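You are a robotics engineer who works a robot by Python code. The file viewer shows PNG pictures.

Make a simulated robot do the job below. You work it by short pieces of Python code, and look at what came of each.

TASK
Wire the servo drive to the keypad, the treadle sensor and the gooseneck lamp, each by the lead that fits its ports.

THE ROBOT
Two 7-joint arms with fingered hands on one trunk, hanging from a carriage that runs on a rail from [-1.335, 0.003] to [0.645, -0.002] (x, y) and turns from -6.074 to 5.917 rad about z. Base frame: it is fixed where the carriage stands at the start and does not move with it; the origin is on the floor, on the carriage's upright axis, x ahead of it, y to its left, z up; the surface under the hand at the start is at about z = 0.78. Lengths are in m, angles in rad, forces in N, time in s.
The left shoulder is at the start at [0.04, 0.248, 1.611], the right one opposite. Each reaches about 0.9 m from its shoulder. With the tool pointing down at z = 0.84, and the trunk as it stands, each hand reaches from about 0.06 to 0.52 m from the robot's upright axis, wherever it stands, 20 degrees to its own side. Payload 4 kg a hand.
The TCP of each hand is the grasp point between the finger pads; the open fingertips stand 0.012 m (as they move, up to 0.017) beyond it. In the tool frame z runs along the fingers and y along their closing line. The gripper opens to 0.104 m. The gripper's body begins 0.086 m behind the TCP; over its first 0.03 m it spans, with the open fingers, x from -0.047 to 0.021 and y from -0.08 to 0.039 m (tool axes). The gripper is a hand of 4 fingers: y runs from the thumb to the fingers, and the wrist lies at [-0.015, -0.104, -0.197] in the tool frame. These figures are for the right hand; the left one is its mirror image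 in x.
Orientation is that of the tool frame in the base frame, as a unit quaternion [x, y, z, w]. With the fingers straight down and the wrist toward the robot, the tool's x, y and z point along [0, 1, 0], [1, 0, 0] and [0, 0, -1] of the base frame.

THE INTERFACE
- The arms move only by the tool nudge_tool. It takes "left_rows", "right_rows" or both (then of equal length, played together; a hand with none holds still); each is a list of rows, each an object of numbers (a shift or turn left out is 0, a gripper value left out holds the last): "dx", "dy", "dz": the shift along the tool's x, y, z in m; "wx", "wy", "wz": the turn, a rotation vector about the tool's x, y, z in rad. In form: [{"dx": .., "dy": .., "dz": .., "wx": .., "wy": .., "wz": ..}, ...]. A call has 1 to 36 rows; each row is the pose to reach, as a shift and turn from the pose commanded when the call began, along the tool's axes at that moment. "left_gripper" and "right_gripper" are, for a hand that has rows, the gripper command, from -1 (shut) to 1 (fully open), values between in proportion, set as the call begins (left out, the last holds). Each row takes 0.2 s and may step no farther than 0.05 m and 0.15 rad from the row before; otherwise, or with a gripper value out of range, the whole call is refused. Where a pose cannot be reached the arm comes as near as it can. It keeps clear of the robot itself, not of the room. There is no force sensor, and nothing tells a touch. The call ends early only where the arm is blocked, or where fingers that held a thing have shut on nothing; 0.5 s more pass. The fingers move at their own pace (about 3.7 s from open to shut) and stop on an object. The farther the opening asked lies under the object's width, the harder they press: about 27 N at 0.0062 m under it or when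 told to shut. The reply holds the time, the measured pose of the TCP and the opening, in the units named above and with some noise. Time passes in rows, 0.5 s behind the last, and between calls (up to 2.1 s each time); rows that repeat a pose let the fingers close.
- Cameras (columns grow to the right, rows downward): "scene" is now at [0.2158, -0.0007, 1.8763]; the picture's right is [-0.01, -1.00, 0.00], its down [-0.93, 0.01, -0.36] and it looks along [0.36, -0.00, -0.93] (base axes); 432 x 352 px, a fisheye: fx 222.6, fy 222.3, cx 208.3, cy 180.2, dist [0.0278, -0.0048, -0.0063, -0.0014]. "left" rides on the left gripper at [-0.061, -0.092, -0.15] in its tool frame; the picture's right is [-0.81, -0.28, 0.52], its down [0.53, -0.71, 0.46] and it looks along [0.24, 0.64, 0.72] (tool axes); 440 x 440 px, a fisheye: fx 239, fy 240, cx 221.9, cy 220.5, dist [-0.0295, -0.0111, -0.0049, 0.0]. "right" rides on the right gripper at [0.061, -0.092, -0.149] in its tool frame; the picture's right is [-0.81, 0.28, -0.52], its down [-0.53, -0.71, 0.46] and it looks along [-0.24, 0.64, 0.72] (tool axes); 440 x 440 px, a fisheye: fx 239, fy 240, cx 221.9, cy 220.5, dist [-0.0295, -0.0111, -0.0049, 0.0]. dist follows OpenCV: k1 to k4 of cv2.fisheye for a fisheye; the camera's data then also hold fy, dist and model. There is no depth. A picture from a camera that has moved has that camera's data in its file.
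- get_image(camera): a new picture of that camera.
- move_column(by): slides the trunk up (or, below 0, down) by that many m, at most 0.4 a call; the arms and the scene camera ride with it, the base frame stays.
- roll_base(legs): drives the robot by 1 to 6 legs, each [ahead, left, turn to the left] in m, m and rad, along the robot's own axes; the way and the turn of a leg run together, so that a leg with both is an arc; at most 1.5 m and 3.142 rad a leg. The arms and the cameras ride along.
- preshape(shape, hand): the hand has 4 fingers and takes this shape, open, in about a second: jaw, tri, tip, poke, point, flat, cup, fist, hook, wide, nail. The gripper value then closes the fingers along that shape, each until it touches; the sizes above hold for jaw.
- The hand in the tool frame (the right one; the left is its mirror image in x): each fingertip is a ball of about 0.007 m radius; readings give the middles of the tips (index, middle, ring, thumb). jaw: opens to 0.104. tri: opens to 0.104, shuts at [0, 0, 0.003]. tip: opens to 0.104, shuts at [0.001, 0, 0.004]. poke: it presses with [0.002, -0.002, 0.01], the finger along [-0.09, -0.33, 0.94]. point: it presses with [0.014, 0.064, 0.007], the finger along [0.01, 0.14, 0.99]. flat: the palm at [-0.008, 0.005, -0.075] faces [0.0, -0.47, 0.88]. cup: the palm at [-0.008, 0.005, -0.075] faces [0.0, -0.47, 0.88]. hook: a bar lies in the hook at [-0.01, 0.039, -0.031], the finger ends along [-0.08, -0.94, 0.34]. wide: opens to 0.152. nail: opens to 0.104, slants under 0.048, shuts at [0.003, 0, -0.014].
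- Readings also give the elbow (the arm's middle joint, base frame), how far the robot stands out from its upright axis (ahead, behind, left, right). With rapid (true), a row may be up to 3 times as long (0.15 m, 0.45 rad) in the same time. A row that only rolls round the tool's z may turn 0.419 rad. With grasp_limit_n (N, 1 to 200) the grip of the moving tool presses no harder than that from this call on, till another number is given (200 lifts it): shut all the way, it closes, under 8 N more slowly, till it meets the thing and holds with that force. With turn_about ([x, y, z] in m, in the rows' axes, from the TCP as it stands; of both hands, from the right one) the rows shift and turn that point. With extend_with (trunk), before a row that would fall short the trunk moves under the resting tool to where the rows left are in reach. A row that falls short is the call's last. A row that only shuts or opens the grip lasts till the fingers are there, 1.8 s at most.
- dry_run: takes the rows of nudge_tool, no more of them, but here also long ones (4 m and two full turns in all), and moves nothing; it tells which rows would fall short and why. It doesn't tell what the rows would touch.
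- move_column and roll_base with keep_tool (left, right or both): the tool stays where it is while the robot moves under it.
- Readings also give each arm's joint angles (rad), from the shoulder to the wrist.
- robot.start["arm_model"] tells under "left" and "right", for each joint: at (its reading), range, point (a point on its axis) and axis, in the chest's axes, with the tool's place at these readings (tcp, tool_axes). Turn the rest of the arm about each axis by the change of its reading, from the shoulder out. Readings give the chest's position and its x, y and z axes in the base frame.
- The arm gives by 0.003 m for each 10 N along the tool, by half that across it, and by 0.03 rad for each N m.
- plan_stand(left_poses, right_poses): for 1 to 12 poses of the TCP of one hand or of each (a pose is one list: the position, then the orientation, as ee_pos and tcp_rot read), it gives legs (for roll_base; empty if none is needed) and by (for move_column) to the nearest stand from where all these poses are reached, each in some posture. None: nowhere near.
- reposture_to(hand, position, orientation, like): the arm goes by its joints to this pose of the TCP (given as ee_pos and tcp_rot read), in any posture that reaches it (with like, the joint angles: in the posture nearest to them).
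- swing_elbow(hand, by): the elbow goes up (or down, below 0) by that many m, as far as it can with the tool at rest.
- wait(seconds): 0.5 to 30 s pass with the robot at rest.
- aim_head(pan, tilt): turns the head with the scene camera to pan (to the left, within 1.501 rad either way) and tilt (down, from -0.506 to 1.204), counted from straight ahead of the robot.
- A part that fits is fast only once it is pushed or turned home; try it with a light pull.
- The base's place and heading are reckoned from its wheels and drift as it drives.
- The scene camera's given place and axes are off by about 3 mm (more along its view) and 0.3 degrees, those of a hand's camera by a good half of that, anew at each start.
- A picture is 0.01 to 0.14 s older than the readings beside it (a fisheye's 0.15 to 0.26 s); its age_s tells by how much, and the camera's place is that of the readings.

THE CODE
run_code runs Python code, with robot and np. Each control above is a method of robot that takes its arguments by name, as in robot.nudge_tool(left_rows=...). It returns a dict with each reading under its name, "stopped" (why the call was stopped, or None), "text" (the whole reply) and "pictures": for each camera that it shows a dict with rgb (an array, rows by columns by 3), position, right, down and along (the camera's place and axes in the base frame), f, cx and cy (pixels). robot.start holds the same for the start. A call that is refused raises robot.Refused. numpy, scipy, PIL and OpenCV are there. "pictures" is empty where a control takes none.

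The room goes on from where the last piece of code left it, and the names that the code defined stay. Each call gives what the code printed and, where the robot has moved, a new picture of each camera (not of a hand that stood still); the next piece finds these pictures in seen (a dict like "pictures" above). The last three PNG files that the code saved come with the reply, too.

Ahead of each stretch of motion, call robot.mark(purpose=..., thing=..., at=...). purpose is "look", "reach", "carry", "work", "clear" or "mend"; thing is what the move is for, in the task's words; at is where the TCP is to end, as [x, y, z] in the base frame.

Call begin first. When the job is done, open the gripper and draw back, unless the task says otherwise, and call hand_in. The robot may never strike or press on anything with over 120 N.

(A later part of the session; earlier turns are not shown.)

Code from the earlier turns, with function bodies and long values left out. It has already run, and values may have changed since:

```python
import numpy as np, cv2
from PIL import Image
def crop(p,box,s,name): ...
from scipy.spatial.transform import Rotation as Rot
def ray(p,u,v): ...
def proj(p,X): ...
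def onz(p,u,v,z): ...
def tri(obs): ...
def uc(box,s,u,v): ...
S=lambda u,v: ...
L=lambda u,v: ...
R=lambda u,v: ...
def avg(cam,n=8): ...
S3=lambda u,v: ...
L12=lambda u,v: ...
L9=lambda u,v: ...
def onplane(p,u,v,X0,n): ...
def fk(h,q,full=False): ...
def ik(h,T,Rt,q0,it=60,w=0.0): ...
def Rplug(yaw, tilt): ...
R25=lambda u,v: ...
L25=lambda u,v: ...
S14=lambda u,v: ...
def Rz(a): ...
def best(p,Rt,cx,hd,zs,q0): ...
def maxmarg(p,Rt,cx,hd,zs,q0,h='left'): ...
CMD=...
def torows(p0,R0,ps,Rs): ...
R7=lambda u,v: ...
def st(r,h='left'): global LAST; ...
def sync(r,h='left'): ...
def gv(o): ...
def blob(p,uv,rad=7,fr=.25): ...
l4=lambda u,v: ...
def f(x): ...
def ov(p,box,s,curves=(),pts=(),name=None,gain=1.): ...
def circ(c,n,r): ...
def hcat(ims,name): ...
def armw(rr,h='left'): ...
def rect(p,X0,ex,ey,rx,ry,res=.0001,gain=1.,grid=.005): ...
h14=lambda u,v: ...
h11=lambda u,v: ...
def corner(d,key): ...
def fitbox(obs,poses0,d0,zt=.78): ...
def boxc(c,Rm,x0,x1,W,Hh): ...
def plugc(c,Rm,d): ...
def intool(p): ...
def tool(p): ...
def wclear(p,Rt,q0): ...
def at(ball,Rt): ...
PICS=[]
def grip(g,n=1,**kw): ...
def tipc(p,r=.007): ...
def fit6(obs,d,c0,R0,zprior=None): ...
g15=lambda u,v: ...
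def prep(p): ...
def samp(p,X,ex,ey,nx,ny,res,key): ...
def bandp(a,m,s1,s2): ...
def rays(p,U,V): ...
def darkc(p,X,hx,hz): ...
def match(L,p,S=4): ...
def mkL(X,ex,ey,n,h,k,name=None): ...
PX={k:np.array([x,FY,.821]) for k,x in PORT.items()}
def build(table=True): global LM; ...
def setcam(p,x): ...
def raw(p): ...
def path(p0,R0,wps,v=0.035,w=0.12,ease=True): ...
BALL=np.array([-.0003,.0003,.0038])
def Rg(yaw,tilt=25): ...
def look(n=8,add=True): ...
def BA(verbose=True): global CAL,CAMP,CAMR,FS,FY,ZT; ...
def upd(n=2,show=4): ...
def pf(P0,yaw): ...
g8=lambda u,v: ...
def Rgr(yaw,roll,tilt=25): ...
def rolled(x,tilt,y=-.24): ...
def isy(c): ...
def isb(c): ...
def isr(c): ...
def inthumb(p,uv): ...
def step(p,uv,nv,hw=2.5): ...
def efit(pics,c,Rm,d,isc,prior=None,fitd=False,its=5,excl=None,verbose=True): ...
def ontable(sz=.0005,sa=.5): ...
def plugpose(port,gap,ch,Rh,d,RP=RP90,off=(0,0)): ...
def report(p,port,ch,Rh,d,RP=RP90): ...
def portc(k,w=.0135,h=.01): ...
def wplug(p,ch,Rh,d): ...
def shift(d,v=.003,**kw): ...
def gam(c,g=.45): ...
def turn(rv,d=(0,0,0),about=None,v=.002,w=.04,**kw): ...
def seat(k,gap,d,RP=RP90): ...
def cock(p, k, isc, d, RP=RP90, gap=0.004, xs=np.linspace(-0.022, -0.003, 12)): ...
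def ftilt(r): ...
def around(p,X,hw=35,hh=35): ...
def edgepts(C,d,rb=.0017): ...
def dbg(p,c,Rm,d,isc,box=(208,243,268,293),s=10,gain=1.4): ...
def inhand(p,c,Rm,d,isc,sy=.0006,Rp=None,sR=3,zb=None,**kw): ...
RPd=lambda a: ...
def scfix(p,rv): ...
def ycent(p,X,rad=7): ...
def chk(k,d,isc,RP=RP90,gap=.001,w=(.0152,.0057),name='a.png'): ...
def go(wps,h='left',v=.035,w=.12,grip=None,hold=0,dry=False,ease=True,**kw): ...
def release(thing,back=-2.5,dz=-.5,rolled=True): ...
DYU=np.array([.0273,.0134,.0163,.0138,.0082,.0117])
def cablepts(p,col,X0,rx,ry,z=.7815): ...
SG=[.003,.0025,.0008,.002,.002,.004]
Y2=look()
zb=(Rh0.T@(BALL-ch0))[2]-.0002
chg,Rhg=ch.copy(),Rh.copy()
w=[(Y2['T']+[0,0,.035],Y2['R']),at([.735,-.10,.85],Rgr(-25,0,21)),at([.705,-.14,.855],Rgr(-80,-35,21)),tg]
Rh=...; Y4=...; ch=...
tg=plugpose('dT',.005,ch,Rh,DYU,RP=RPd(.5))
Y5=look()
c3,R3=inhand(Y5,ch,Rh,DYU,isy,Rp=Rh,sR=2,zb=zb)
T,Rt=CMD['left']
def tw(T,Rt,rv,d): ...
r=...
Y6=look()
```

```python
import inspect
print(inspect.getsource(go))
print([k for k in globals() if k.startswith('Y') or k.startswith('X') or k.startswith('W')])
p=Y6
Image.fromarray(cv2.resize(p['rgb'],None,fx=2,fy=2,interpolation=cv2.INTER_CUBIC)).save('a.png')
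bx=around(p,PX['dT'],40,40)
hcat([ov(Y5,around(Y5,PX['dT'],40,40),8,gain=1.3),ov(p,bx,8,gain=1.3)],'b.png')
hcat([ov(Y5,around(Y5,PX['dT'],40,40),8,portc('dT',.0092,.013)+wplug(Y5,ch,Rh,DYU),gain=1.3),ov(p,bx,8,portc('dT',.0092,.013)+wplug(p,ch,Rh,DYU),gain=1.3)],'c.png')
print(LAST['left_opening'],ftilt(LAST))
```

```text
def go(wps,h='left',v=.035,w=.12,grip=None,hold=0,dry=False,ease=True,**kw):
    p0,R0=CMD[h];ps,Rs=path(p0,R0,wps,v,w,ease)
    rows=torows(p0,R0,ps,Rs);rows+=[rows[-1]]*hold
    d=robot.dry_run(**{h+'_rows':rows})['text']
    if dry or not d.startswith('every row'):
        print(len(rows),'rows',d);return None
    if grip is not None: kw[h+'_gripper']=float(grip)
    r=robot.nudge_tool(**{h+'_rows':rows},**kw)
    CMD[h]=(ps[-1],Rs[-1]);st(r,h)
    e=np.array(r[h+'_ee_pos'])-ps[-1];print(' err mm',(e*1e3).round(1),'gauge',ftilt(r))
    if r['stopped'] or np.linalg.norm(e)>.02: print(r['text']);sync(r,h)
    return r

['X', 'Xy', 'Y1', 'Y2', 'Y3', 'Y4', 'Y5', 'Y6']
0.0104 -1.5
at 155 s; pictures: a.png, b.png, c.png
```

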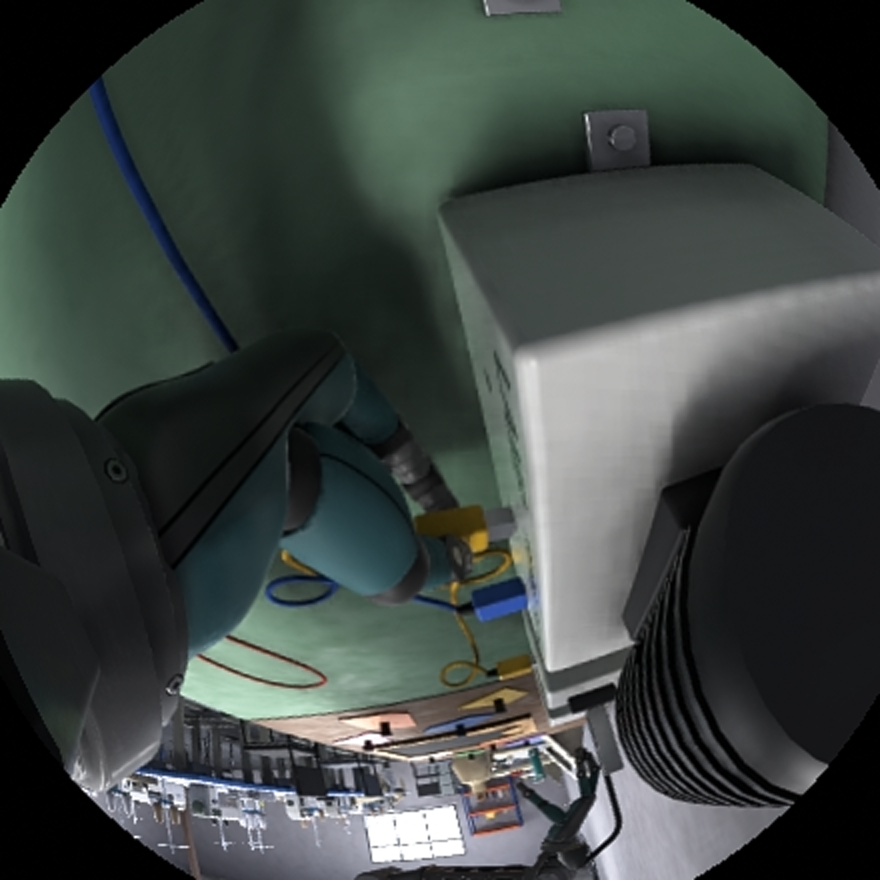

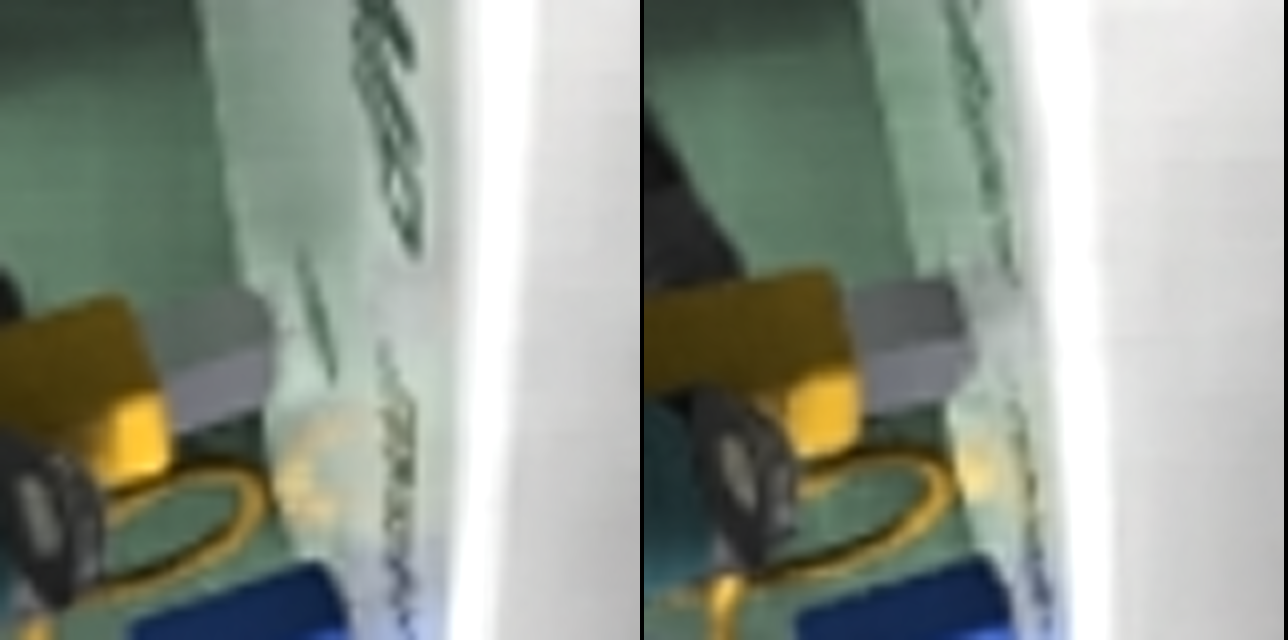

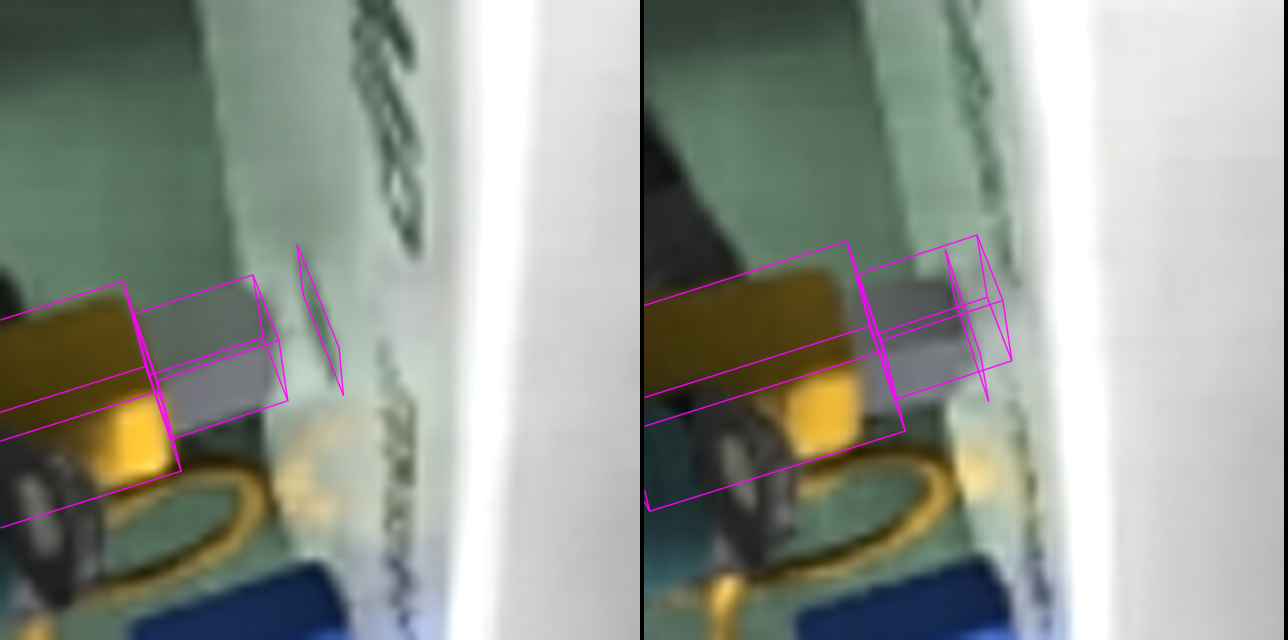

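```python
T,Rt=CMD['left']
robot.mark(purpose='work',thing='yellow lead plug into the servo drive TREADLE port',at=(T+[0,-.010,.002]).tolist())
r=turn([6,0,0],[-0.6,-3.5,1.8],v=.002,w=.04)
Y7=look();Y7['sg']=SG;upd(2,1);CMD['left']=(Y7['T'],Y7['R'])
p=Y7
report(p,'dT',ch,Rh,DYU);cock(p,'dT',isy,DYU,gap=.007)
bx=around(p,PX['dT'],40,40)
hcat([ov(p,bx,8,gain=1.3),ov(p,bx,8,portc('dT',.013,.0092)+seat('dT',.007,DYU),gain=1.3)],'b.png')
```

```text
t 155.7 stopped None pos [0.7009, -0.23, 0.826] rot [0.375, 0.642, -0.512, -0.429] open 0.0104
 q [-0.229, 0.686, 0.396, 0.738, 1.492, -1.609, 0.927] elbow [0.6349, -0.0166, 1.1556] chest [0.1716, 0.002, 1.4013] [0.1725, -0.0003, -1.574]
 tips [[-0.0007, 0.0131, 0.0038], [0.0079, -0.0016, -0.0579], [0.0261, -0.0032, -0.0658], [0.0031, -0.0093, 0.0021]]
 err mm [ 1.7  3.3 -0.9] gauge -2.1
 pic 60 settle 3 tcp [ 0.7007 -0.2308  0.8257] ball [ 0.6973 -0.2323  0.8249]
med err face 0.14 table 0.108 CAL [-1.  -2.5 -1.   0.6  1.5  3.5] sd [0.4 0.3 0.3 0.7 0.6 0.8 0.3 0.8 0.3] FY,FS,ZT [-0.2558 -0.0045  0.7791]
53 [ 0.   0.6  0.2  0.   0.  -0.1] ee [0.2 0.8 0.3] n 0 1
{'key': [0.9432, -0.2571, 0.824], 'dL': [0.7687, -0.2563, 0.8246], 'dT': [0.6936, -0.256, 0.8245], 'dK': [0.6188, -0.2557, 0.8241], 'tre': [0.4643, -0.255, 0.8241], 'lamp': [0.3038, -0.2542, 0.8244]}
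  tip-port mm [ 2.11 -3.47 -3.56] ang(x,y,z) deg [ 8.1 -0.  -0.2]
  cock deg (+ = tip toward index side) -11.5 front offset mm -1.91
at 156 s; pictures: scene, left, b.png
```

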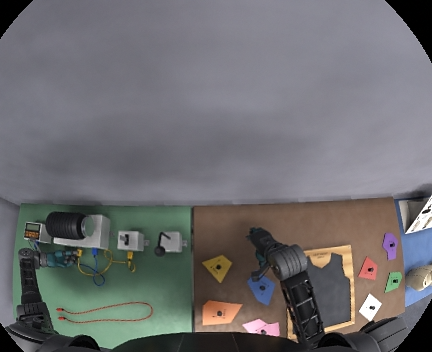

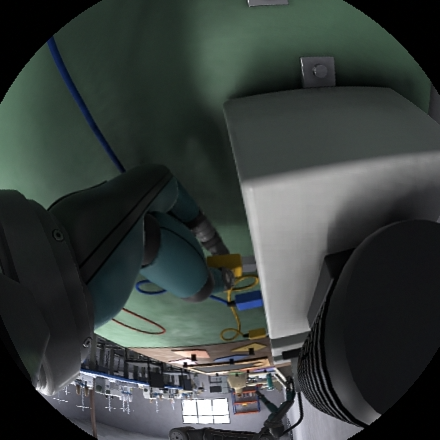

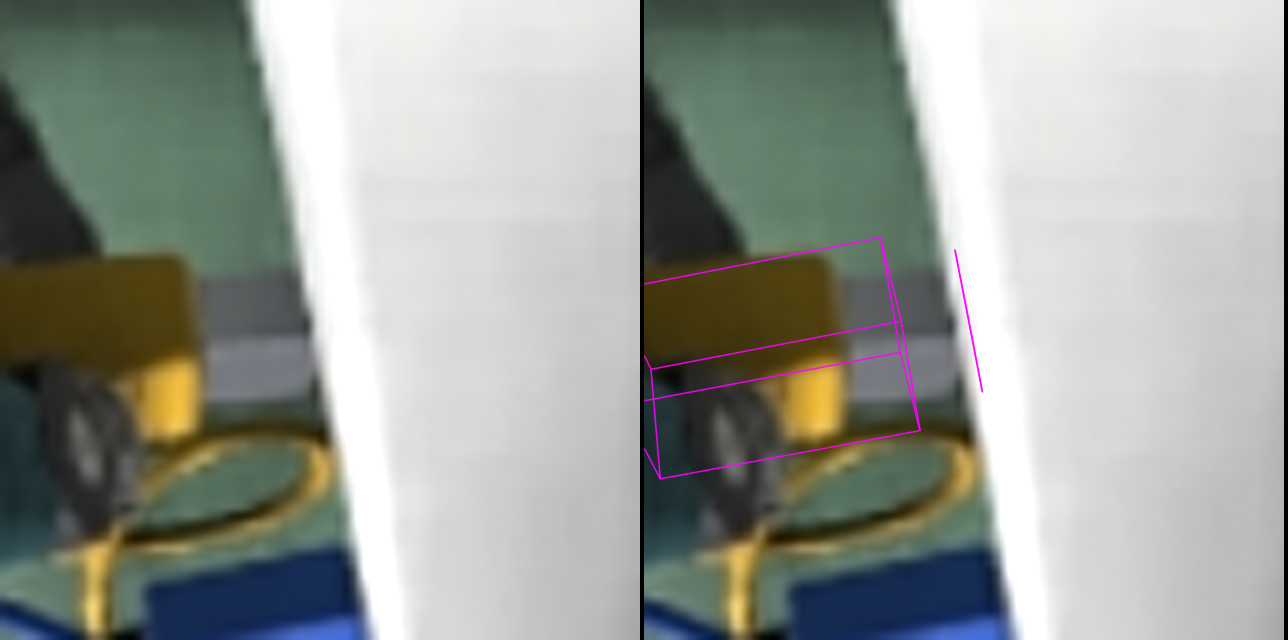

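```python
ims=[]
for nm in ['Y4','Y5','Y6','Y7']:
    p=globals()[nm];print(nm,'cam-port',((p['position']-PX['dT'])*1e3).round(0),p['tips'][[0,3]]*1e3)
    c_,R_=inhand(p,ch,Rh,DYU,isy,Rp=Rh,sR=8)
    c_,R_=inhand(p,c_,R_,DYU,isy,Rp=Rh,sR=8)
    report(p,'dT',c_,R_,DYU)
    if nm!='Y4': ims.append(ov(p,around(p,PX['dT']+[0,.008,0],28,22),9,portc('dT',.013,.0092)+wplug(p,c_,R_,DYU),gain=1.4))
hcat(ims,'a.png')
hcat([ov(p,around(p,PX['dT']+[0,.004,0],18,18),14,gain=1.4) for p in (Y5,Y6,Y7)],'b.png')
```

```text
Y4 cam-port [162.  50. 108.] [[ -1.7  12.9   4. ]
 [ -0.9 -11.3   3.6]]
c [-0.0144 -0.0004  0.0107] ypr [-176.4  -19.9  176.1] d [27.3 13.4 16.3 12.5  8.2 11.7] n 42 rms 0.82 sd [0.2 0.4 0.7] [1.  0.8 0.7]
  balls in plug frame [-15.   12.3   2.6] [-14.5 -11.9   1.5] cam [  -4.8 -101.9  163.2]
c [-0.0144 -0.0004  0.0107] ypr [-176.4  -19.9  176.1] d [27.3 13.4 16.3 12.5  8.2 11.7] n 42 rms 0.82 sd [0.2 0.4 0.7] [1.  0.8 0.7]
  balls in plug frame [-15.   12.3   2.6] [-14.5 -11.9   1.5] cam [  -4.8 -101.9  163.2]
  tip-port mm [-1.51 28.24  7.32] ang(x,y,z) deg [-1.2  0.4  0.7]
Y5 cam-port [163.  24. 101.] [[ -1.7  12.9   4. ]
 [ -0.9 -11.3   3.6]]
c [-0.0144 -0.0003  0.0106] ypr [-176.2  -20.   178. ] d [27.3 13.4 16.3 12.5  8.2 11.7] n 41 rms 0.75 sd [0.2 0.5 0.8] [0.9 0.8 0.6]
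  balls in plug frame [-14.9  12.3   2. ] [-14.3 -11.9   1.8] cam [ -4.6 -96.2 166.5]
c [-0.0144 -0.0003  0.0106] ypr [-176.2  -20.   178. ] d [27.3 13.4 16.3 12.5  8.2 11.7] n 41 rms 0.75 sd [0.2 0.5 0.8] [0.9 0.8 0.6]
  balls in plug frame [-14.9  12.3   2. ] [-14.3 -11.9   1.8] cam [ -4.6 -96.2 166.5]
  tip-port mm [-0.12  5.39  0.14] ang(x,y,z) deg [-0.1 -1.6  0.6]
Y6 cam-port [165.  12. 100.] [[-0.7 13.1  3.8]
 [ 1.7 -9.1  2.3]]
c [-0.0108  0.0006  0.0126] ypr [-172.3  -28.2  175.7] d [27.3 13.4 16.3 12.5  8.2 11.7] n 39 rms 0.56 sd [0.2 0.5 0.8] [0.8 1.2 0.7]
  balls in plug frame [-14.5  10.8   3.1] [-14.6 -11.6   3. ] cam [-21.3 -99.8 166.6]
c [-0.0108  0.0002  0.0115] ypr [-170.5  -24.6  175. ] d [27.3 13.4 16.3 12.5  8.2 11.7] n 43 rms 0.61 sd [0.2 0.4 0.8] [0.9 0.8 0.6]
  balls in plug frame [-14.2  10.9   3. ] [-13.6 -11.5   2.9] cam [ -7.4 -99.3 166.8]
  tip-port mm [-1.89 -0.26 -0.46] ang(x,y,z) deg [-3.5 -0.9 -4.7]
Y7 cam-port [165.   1. 100.] [[-0.7 13.1  3.8]
 [ 3.1 -9.3  2.1]]
c [-0.0137 -0.0027  0.011 ] ypr [-162.2  -19.   171.8] d [27.3 13.4 16.3 12.5  8.2 11.7] n 30 rms 0.69 sd [0.2 0.5 1. ] [1.  1.6 1. ]
  balls in plug frame [-18.6  10.8   2.8] [-16.1 -11.8   2.2] cam [ 17.2 -96.6 164.7]
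c [-0.0137 -0.0028  0.0111] ypr [-162.1  -19.1  171.4] d [27.3 13.4 16.3 12.5  8.2 11.7] n 30 rms 0.68 sd [0.2 0.5 1. ] [0.9 1.6 1. ]
  balls in plug frame [-18.7  10.8   2.9] [-16.1 -11.8   2.1] cam [ 17.  -97.6 164.1]
  tip-port mm [ 1.34 -3.5   1.89] ang(x,y,z) deg [-5.7 -0.  -0.4]
at 156 s; pictures: a.png, b.png
```

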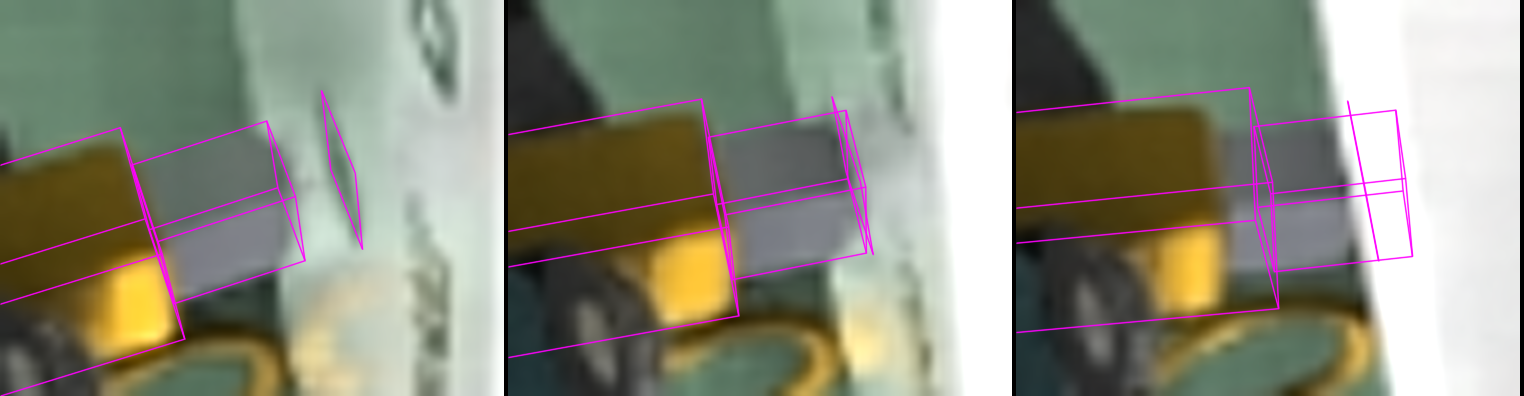

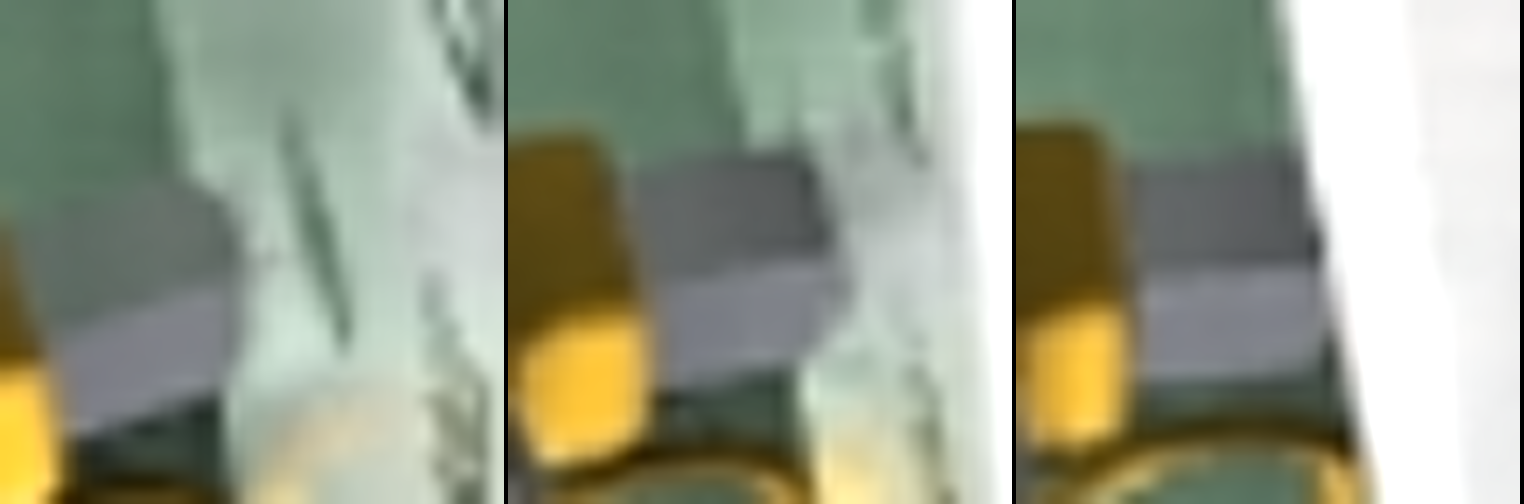

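```python
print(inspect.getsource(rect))
for k in ['dT','tre']:
    L=[]
    for i,p in enumerate(PICS):
        v=p['position']-PX[k];d=np.linalg.norm(v);uv=proj(p,PX[k])
        if 20<uv[0]<420 and 20<uv[1]<420: L.append((round(v[1]/d**3,1),i,(v*1e3).round(0).tolist(),uv.round(0).tolist()))
    print(k);[print('  ',l) for l in sorted(L,reverse=True)[:14]]
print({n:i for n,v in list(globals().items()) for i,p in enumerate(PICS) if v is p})
```

```text
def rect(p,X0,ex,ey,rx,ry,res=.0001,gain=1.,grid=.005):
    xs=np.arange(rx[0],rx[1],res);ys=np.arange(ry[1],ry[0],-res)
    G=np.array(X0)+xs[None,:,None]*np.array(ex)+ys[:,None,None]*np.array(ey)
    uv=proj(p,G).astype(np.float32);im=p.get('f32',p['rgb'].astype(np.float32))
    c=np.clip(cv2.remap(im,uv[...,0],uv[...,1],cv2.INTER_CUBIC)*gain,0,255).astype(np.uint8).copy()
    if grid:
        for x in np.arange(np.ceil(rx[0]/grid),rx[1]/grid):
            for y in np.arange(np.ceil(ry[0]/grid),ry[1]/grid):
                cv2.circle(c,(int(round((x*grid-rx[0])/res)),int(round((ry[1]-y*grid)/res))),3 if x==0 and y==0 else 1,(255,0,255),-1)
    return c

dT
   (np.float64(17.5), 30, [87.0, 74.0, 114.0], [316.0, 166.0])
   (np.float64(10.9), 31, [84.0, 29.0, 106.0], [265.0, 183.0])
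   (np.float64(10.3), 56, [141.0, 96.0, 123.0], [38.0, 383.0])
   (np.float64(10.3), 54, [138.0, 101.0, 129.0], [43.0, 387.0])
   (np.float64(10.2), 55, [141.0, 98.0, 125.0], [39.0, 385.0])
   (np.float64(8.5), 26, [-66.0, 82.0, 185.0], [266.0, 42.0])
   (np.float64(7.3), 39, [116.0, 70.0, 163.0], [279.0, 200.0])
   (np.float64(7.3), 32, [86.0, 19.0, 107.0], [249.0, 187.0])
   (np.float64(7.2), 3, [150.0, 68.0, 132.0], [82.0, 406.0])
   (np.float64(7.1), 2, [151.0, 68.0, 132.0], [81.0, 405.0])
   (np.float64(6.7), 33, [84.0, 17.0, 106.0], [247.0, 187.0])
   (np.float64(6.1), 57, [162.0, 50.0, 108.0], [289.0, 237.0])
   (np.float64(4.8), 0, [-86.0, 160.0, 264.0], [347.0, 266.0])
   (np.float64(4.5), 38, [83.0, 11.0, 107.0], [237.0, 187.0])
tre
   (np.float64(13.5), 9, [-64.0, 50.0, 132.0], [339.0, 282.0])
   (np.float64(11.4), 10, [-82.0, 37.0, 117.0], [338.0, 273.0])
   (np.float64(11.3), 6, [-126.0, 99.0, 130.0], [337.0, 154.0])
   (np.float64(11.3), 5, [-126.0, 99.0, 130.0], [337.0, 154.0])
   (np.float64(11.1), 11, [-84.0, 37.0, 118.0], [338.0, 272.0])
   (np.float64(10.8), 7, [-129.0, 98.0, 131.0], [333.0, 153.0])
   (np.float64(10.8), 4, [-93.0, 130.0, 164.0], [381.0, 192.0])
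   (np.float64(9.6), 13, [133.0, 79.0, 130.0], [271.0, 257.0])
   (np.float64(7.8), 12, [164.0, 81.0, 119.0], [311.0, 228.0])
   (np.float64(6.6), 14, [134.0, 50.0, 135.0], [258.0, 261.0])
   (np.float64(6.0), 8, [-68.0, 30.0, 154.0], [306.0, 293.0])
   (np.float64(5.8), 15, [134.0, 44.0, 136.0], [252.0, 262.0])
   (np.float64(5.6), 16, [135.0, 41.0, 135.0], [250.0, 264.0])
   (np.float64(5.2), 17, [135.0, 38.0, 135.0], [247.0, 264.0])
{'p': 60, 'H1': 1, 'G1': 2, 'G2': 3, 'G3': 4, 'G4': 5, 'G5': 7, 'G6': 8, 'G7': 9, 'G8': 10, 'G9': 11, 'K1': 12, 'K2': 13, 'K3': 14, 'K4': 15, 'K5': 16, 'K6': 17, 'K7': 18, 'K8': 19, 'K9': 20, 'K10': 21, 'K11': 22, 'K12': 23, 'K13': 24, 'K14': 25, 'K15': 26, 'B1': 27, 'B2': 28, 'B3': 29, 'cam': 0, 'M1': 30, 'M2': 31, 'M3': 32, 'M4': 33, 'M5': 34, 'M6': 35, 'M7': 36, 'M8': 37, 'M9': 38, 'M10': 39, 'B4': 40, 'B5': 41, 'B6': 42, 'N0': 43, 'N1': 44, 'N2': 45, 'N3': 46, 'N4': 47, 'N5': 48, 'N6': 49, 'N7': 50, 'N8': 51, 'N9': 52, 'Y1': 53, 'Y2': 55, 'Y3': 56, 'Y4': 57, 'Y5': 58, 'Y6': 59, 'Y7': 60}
at 156 s; pictures: none, as the robot has not moved
```

```python
ims=[rect(PICS[i],PX[k],[-1,0,0],[0,0,1],(-.012,.012),(-.012,.012),res=.0001,gain=1.2,grid=0) for k,i in [('dT',30),('dT',31),('dT',26),('dT',39),('dT',57),('tre',6),('tre',13)]]
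hcat(ims,'a.png')
hcat([ov(PICS[i],(208,235,278,300),6,gain=1.5) for i in (12,13,14,57)],'b.png')
hcat([ov(PICS[i],(208,235,278,300),6,gain=1.5) for i in (15,16,17,18)],'c.png')
```

```text
at 156 s; pictures: a.png, b.png, c.png
```

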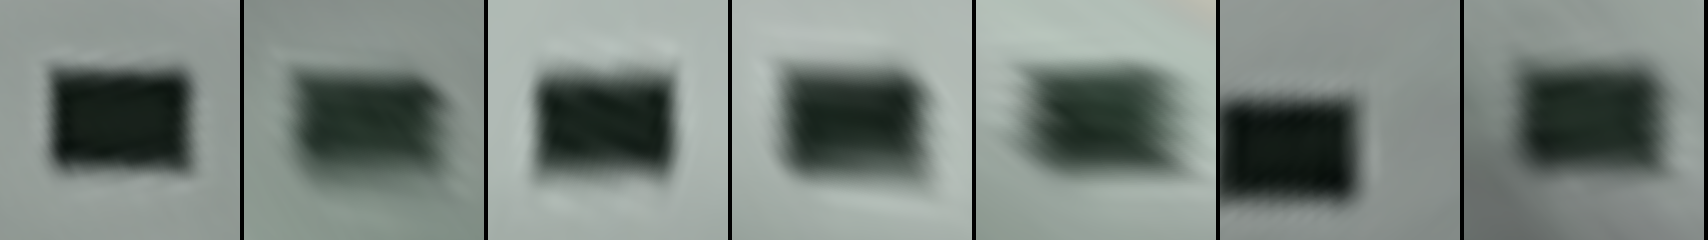

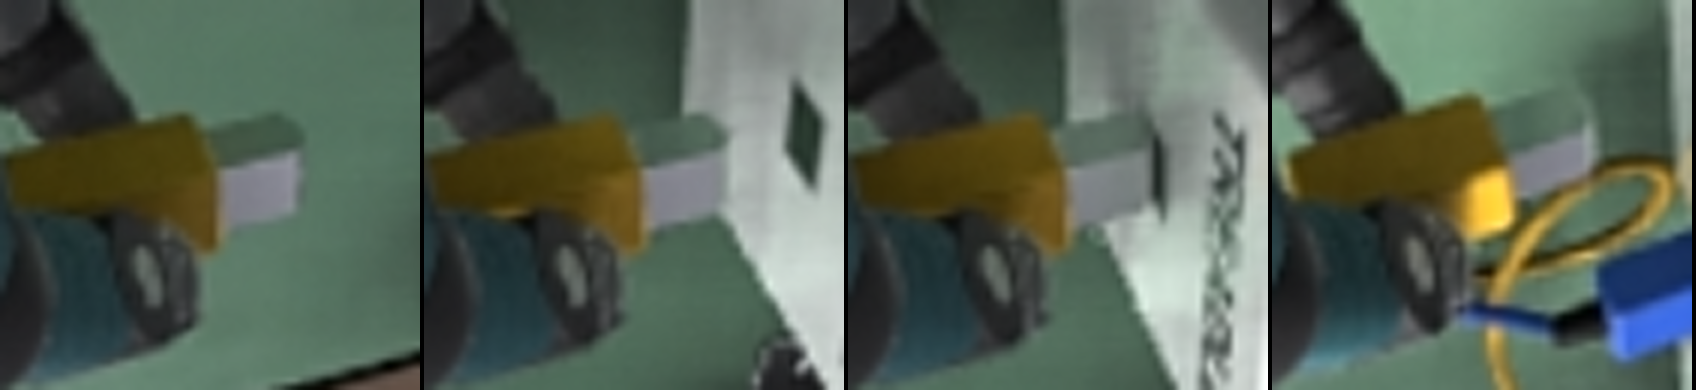

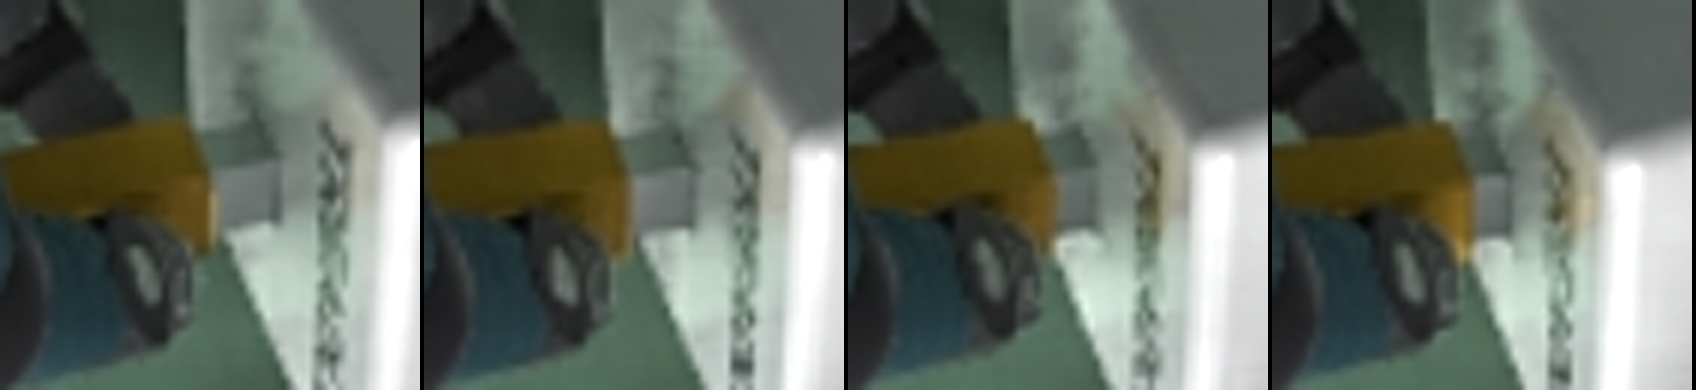

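```python
T,Rt=CMD['left']
robot.mark(purpose='mend',thing='yellow lead plug, caught on the rim of the TREADLE port',at=(T+[0,.008,-.001]).tolist())
r=turn([-6,0,0],[0.9,14.5,-2.0],v=.008,w=.07)
Y8=look();Y8['sg']=SG;upd(2,1);CMD['left']=(Y8['T'],Y8['R'])
p=Y8
c_,R_=inhand(p,ch,Rh,DYU,isy,Rp=Rh,sR=8);c_,R_=inhand(p,c_,R_,DYU,isy,Rp=Rh,sR=8)
report(p,'dT',c_,R_,DYU)
bx=around(p,PX['dT']+[0,.01,0],40,30)
hcat([ov(p,bx,9,gain=1.3),ov(p,bx,9,portc('dT',.0135,.01)+wplug(p,c_,R_,DYU),gain=1.3)],'b.png')
hcat([ov(q,(200,235,278,300),9,gain=1.5) for q in (Y5,Y8)],'c.png')
```

```text
t 157.3 stopped None pos [0.6971, -0.2225, 0.8244] rot [0.397, 0.614, -0.546, -0.409] open 0.0088
 q [-0.262, 0.66, 0.445, 0.733, 1.531, -1.592, 0.815] elbow [0.6305, -0.0059, 1.1541] chest [0.171, 0.0012, 1.4012] [0.1725, -0.0003, -1.574]
 tips [[-0.0049, 0.0128, 0.0035], [0.0079, -0.0019, -0.0593], [0.0261, -0.0032, -0.0658], [-0.0056, -0.0107, 0.0035]]
 err mm [-4.5 -6.9  0.7] gauge -1.1
 pic 61 settle 2 tcp [ 0.6986 -0.2263  0.8248] ball [ 0.6952 -0.2278  0.8242]
med err face 0.134 table 0.11 CAL [-0.9 -2.5 -0.9  0.8  1.5  3.7] sd [0.4 0.3 0.3 0.7 0.6 0.8 0.3 0.8 0.3] FY,FS,ZT [-0.2557 -0.0045  0.7791]
54 [-0.2  0.4  0.4 -0.1 -0.7 -3.9] ee [-1.5  3.8 -0.4] n 3 1
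{'key': [0.9432, -0.257, 0.8241], 'dL': [0.7686, -0.2563, 0.8246], 'dT': [0.6935, -0.2559, 0.8245], 'dK': [0.6187, -0.2556, 0.8242], 'tre': [0.4643, -0.2549, 0.8241], 'lamp': [0.3038, -0.2542, 0.8243]}
c [-0.0157  0.0006  0.0095] ypr [-178.5  -14.3  176.3] d [27.3 13.4 16.3 12.5  8.2 11.7] n 42 rms 1.01 sd [0.2 0.4 0.7] [0.9 1.  0.8]
  balls in plug frame [-12.3  11.7   3.9] [-11.  -11.7   2.6] cam [   7.7 -104.   160.6]
c [-0.0156  0.0009  0.01  ] ypr [179.2 -17.7 176.6] d [27.3 13.4 16.3 12.5  8.2 11.7] n 40 rms 0.99 sd [0.2 0.5 0.8] [1.  1.1 0.8]
  balls in plug frame [-12.   11.9   3.7] [-11.6 -11.6   2.5] cam [  -6.1 -105.2  160.6]
  tip-port mm [ 1.51 -0.31 -3.1 ] ang(x,y,z) deg [5.6 1.1 2.6]
at 158 s; pictures: scene, left, b.png, c.png
```

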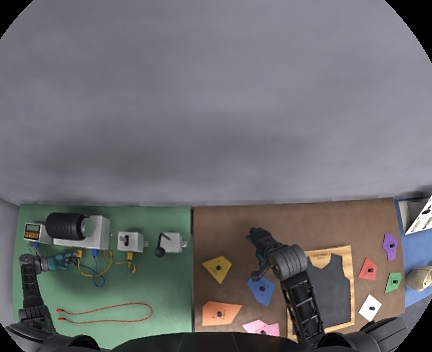

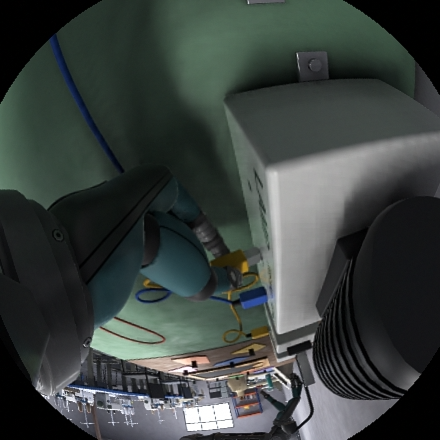

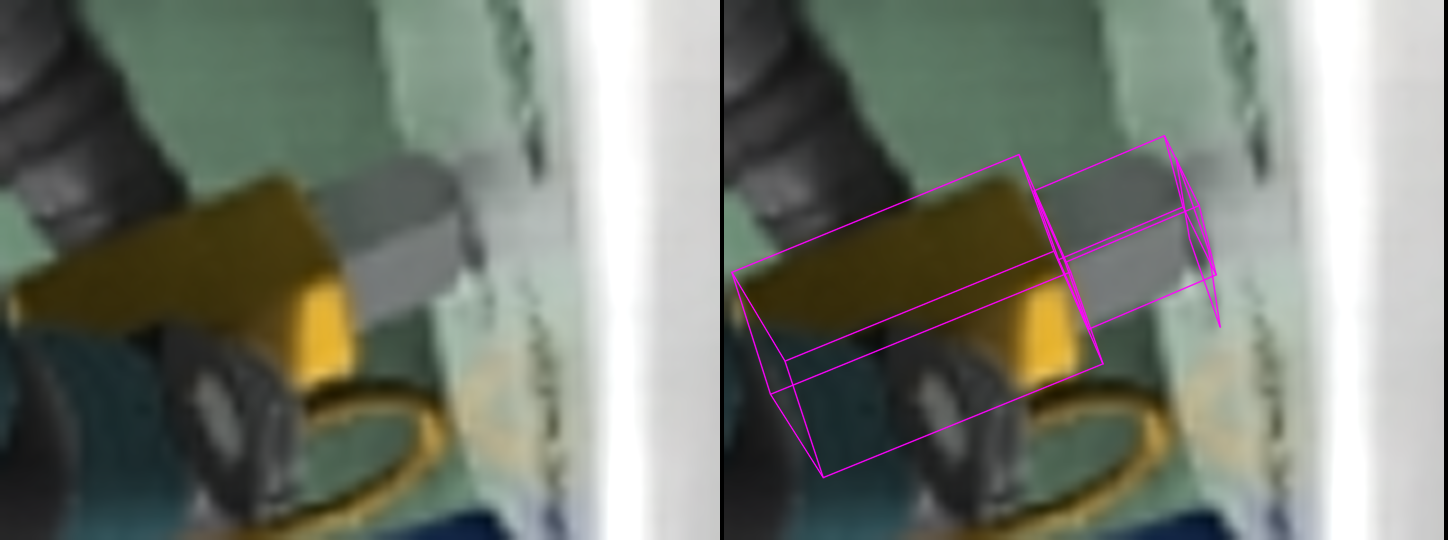

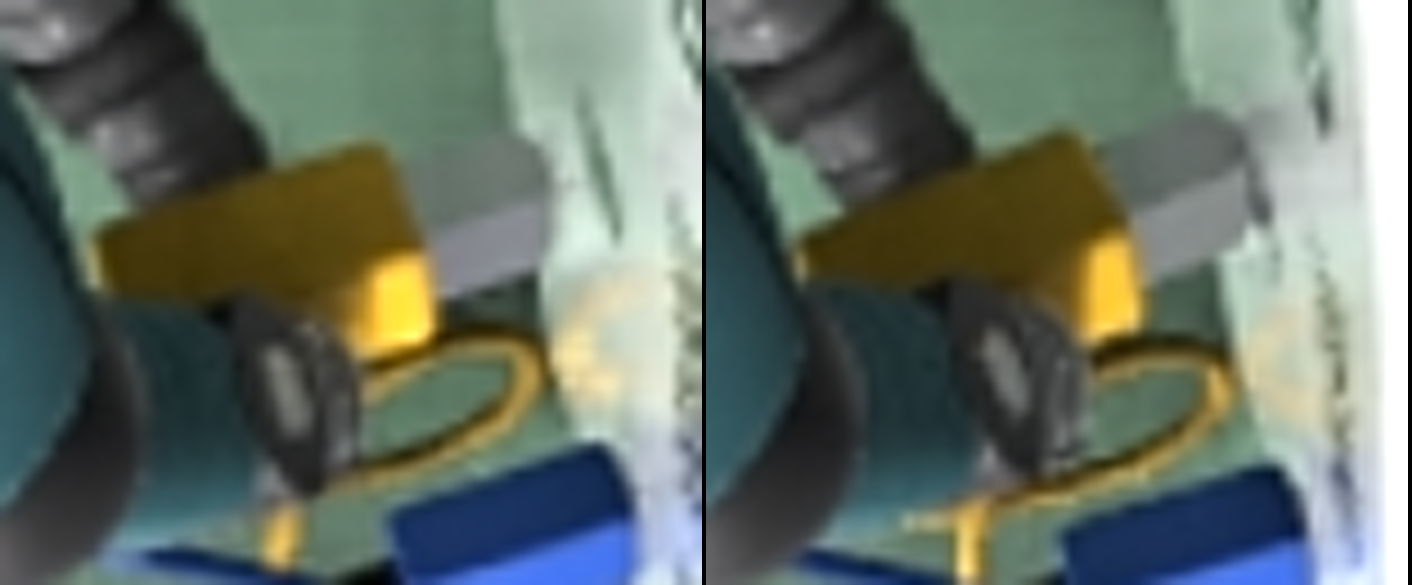

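```python
r=robot.get_image(camera='left');print(r.keys());print(r['text'][:600])
r=robot.wait(seconds=.5);st(r);print(ftilt(r),np.array(r['chest axes']))
print(wclear(Y8['T'],Y8['R'],np.array(r['left_joint_angles']) if 'left_joint_angles' in r else None) if 'left_joint_angles' in r else r.keys())
```

```text
dict_keys(['stopped', 'text', 'taken', 'pictures'])
taken
t 158.2 stopped None pos [0.699, -0.2258, 0.8254] rot [0.397, 0.614, -0.547, -0.407] open 0.0089
 q [-0.26, 0.66, 0.445, 0.735, 1.531, -1.592, 0.815] elbow [0.6305, -0.0059, 1.1541] chest [0.171, 0.0005, 1.4015] [0.1725, -0.0003, -1.574]
 tips [[-0.0014, 0.0127, 0.0044], [0.0079, -0.0019, -0.0593], [0.0261, -0.0032, -0.0658], [-0.0007, -0.0112, 0.003]]
0.0 [[-0.0087 -1.      0.    ]
 [ 1.     -0.0087  0.    ]
 [ 0.      0.      1.    ]]
dict_keys(['stopped', 'text', 't', 'left_ee_pos', 'left_tcp_rot', 'left_opening', 'left_shape', 'left_fingertips', 'left_joint angles', 'left_elbow', 'right_ee_pos', 'right_tcp_rot', 'right_opening', 'right_shape', 'right_fingertips', 'right_joint angles', 'right_elbow', 'trunk travel left (down, up)', 'robot x, y, heading', 'stands out', 'chest position', 'chest axes', 'head pan, tilt', 'pictures'])
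at 158 s; pictures: scene
```

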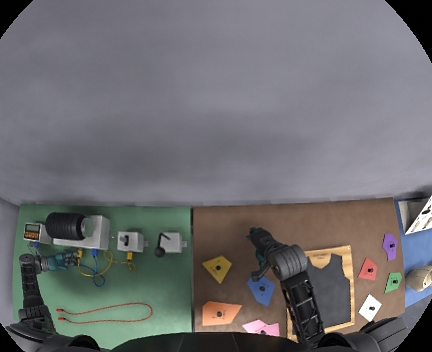

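```python
q=np.array(r['left_joint angles']);Y8['tips']=np.array(r['left_fingertips']);Y8['ee']=np.array(r['left_ee_pos'])
for nm in ['Y5','Y6','Y7','Y8']:
    p=globals()[nm];print(nm,wclear(p['T'],p['R'],q),p['position'])
print('seated',wclear(*plugpose('dT',-.0125,ch,Rh,DYU),q))
for i in list(range(13,26))+list(range(31,39))+list(range(44,52))+list(range(57,62)):
    p=PICS[i];print(i,(p['tips'][0]*1e3).round(1),(p['tips'][3]*1e3).round(1),((p['T']+p['R']@BALL)*1e3).round(1),Rot.from_matrix(p['R']@Rgr(-90,-90,0).T).as_rotvec(degrees=True).round(1))
p=Y8
c_,R_=inhand(p,ch,Rh,DYU,isy,Rp=Rh,sR=8);c_,R_=inhand(p,c_,R_,DYU,isy,Rp=Rh,sR=8)
report(p,'dT',c_,R_,DYU)
hcat([ov(PICS[i],(208,235,278,300),6,gain=1.5) for i in (18,19,20,21)],'b.png')
hcat([ov(PICS[i],(208,235,278,300),6,gain=1.5) for i in (22,23,24,25)],'c.png')
```

```text
Y5 (np.float64(0.1092), array([-0.27,  0.66,  0.46,  0.72,  1.54, -1.59,  0.78]), np.float64(0.0)) [ 0.8569 -0.2316  0.9255]
Y6 (np.float64(0.0997), array([-0.23,  0.67,  0.43,  0.7 ,  1.52, -1.59,  0.81]), np.float64(0.0)) [ 0.8583 -0.2439  0.9249]
Y7 (np.float64(0.0905), array([-0.23,  0.69,  0.4 ,  0.73,  1.49, -1.61,  0.92]), np.float64(0.0)) [ 0.8589 -0.2556  0.9241]
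Y8 (np.float64(0.102), array([-0.25,  0.66,  0.44,  0.72,  1.53, -1.59,  0.81]), np.float64(0.0)) [ 0.8569 -0.2405  0.9251]
seated (np.float64(0.0946), array([-0.21,  0.66,  0.43,  0.69,  1.53, -1.59,  0.78]), np.float64(0.0))
13 [-0.9 11.3  5.2] [ -0.7 -14.    2.6] [ 464.6 -216.6  822.6] [-10.  -11.4  34.4]
14 [-0.9 11.3  5.2] [ -0.7 -14.    2.6] [ 466.6 -228.8  823. ] [ -7.4 -13.1  30.3]
15 [-1.2 11.4  4.3] [ -0.9 -12.9   3. ] [ 466.4 -234.   823.6] [ -7.2 -13.1  30. ]
16 [-1.2 11.4  4.3] [  0.5 -12.5   3.1] [ 466.8 -235.7  822.9] [ -7.  -13.1  29.9]
17 [-1.  10.   4.9] [ -1.  -13.    3.3] [ 466.8 -238.3  822.9] [ -6.9 -13.1  29.8]
18 [-1.  10.   4.9] [  0.2 -12.4   1.7] [ 467.  -239.7  822.8] [ -6.6 -13.   29.7]
19 [-1.1 10.6  4.5] [  3.6 -11.4   2.5] [ 467.1 -241.2  822.8] [ -6.4 -13.   29.6]
20 [-0.7 12.   5.2] [  3.7 -11.4   1.3] [ 467.6 -243.6  824.3] [ -0.8 -14.5  28.9]
21 [-0.7 12.   5.2] [  2.4 -11.1   1.6] [ 467.  -241.5  825.2] [ -3.  -14.1  29.3]
22 [-0.7 12.   5.2] [  2.4 -11.1   1.6] [ 467.1 -241.5  825.5] [  2.5 -15.6  28.9]
23 [-1.7 12.6  4.8] [ 4.2 -9.1  0.6] [ 466.7 -242.7  826. ] [  4.8 -16.5  28.3]
24 [ 0.2 12.8  4.7] [  1.7 -10.1   1.7] [ 466.6 -242.5  827.2] [  2.7 -15.8  29.1]
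25 [-0.8 12.1  4. ] [  0.9 -10.6   1.8] [ 466.5 -240.4  827.3] [  2.1 -15.4  28.9]
31 [-1.3  9.6  5.3] [ -1.  -13.1   2.8] [ 619.6 -223.1  823.9] [ 1.4 -2.8 24.6]
32 [-4.2  9.4  4.5] [ -0.4 -11.8   3.2] [ 620.8 -232.7  824.2] [ 1.6 -2.8 24.6]
33 [-3.5  8.1  3.9] [  0.  -12.3   2.8] [ 619.7 -234.1  823.5] [ 1.9 -2.8 24.5]
34 [-1.8  8.7  4.1] [  1.1 -12.3   2.9] [ 621.  -238.2  824.1] [ 3.7 -3.2 24.1]
35 [-2.6  8.8  3.6] [  1.1 -12.3   2.9] [ 621.  -242.9  823.8] [ 5.5 -3.8 24.4]
36 [-2.4  8.2  4.2] [  1.1 -12.3   2.9] [ 619.  -242.3  824. ] [ 3.2 -3.  24.4]
37 [-2.4  8.2  4.2] [ -3.1 -11.5   2.6] [ 619.4 -240.9  824.3] [ 2.3 -3.  24.5]
38 [-2.4  8.2  4.2] [ -3.  -13.    3.2] [ 618.2 -239.7  823.8] [ 2.2 -3.  24.6]
44 [-1.1  8.8  3.7] [ -0.4 -10.3   2. ] [ 933.3 -137.8  848.4] [-11.5 -70.1  33.8]
45 [-1.1  8.8  3.7] [ -0.4 -10.3   2. ] [ 944.8 -206.4  831.8] [-0.7 -2.7 28.4]
46 [-1.1  8.8  3.7] [ -0.4 -10.3   2. ] [ 943.5 -228.9  824.8] [ 1.7 -2.8 28.3]
47 [-1.1  8.8  3.7] [  0.3 -10.8   1.7] [ 944.8 -233.9  825.3] [ 1.9 -2.8 28.5]
48 [-1.1 11.4  3.9] [ 2.4 -9.4  2.1] [ 945.6 -238.2  825.3] [ 3.8 -3.  28.7]
49 [-1.1 11.4  3.9] [ 2.4 -9.4  2.1] [ 945.7 -243.   823.8] [ 7.6 -4.3 28.2]
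50 [-1.1 11.4  3.9] [ 2.4 -8.7  1.9] [ 945.  -243.2  824.9] [ 7.8 -4.1 28.2]
51 [-1.2  9.7  2.8] [ -1.8 -10.8   2.2] [ 943.4 -240.2  826.1] [ 4.9 -3.8 28.7]
57 [-1.7 12.9  4. ] [ -0.9 -11.3   3.6] [ 693.4 -199.6  831.6] [-2.5  0.5 20.8]
58 [-1.7 12.9  4. ] [ -0.9 -11.3   3.6] [ 694.7 -222.6  825. ] [-1.3  0.3 20.7]
59 [-0.7 13.1  3.8] [ 1.7 -9.1  2.3] [ 696.4 -231.4  824.4] [ 0.3 -0.1 20.4]
60 [-0.7 13.1  3.8] [ 3.1 -9.3  2.1] [ 697.3 -231.9  825.1] [ 6.2 -1.3 20.2]
61 [-1.4 12.7  4.4] [ -0.7 -11.2   3. ] [ 695.  -227.5  824.6] [ 0.1 -0.1 20.2]
c [-0.014   0.0015  0.011 ] ypr [176.7 -22.3 176.6] d [27.3 13.4 16.3 12.5  8.2 11.7] n 39 rms 0.84 sd [0.3 0.5 0.8] [0.8 1.1 0.9]
  balls in plug frame [-13.6  11.8   2.3] [-16.  -12.    1.4] cam [ -22.  -107.8  159.4]
c [-0.014   0.0015  0.011 ] ypr [176.7 -22.2 176.6] d [27.3 13.4 16.3 12.5  8.2 11.7] n 39 rms 0.84 sd [0.3 0.5 0.8] [0.8 1.1 0.9]
  balls in plug frame [-13.6  11.8   2.3] [-16.  -12.1   1.4] cam [ -21.8 -107.6  159.5]
  tip-port mm [-0.88  0.91 -4.27] ang(x,y,z) deg [ 8.1  2.2 -1.7]
at 158 s; pictures: b.png, c.png
```

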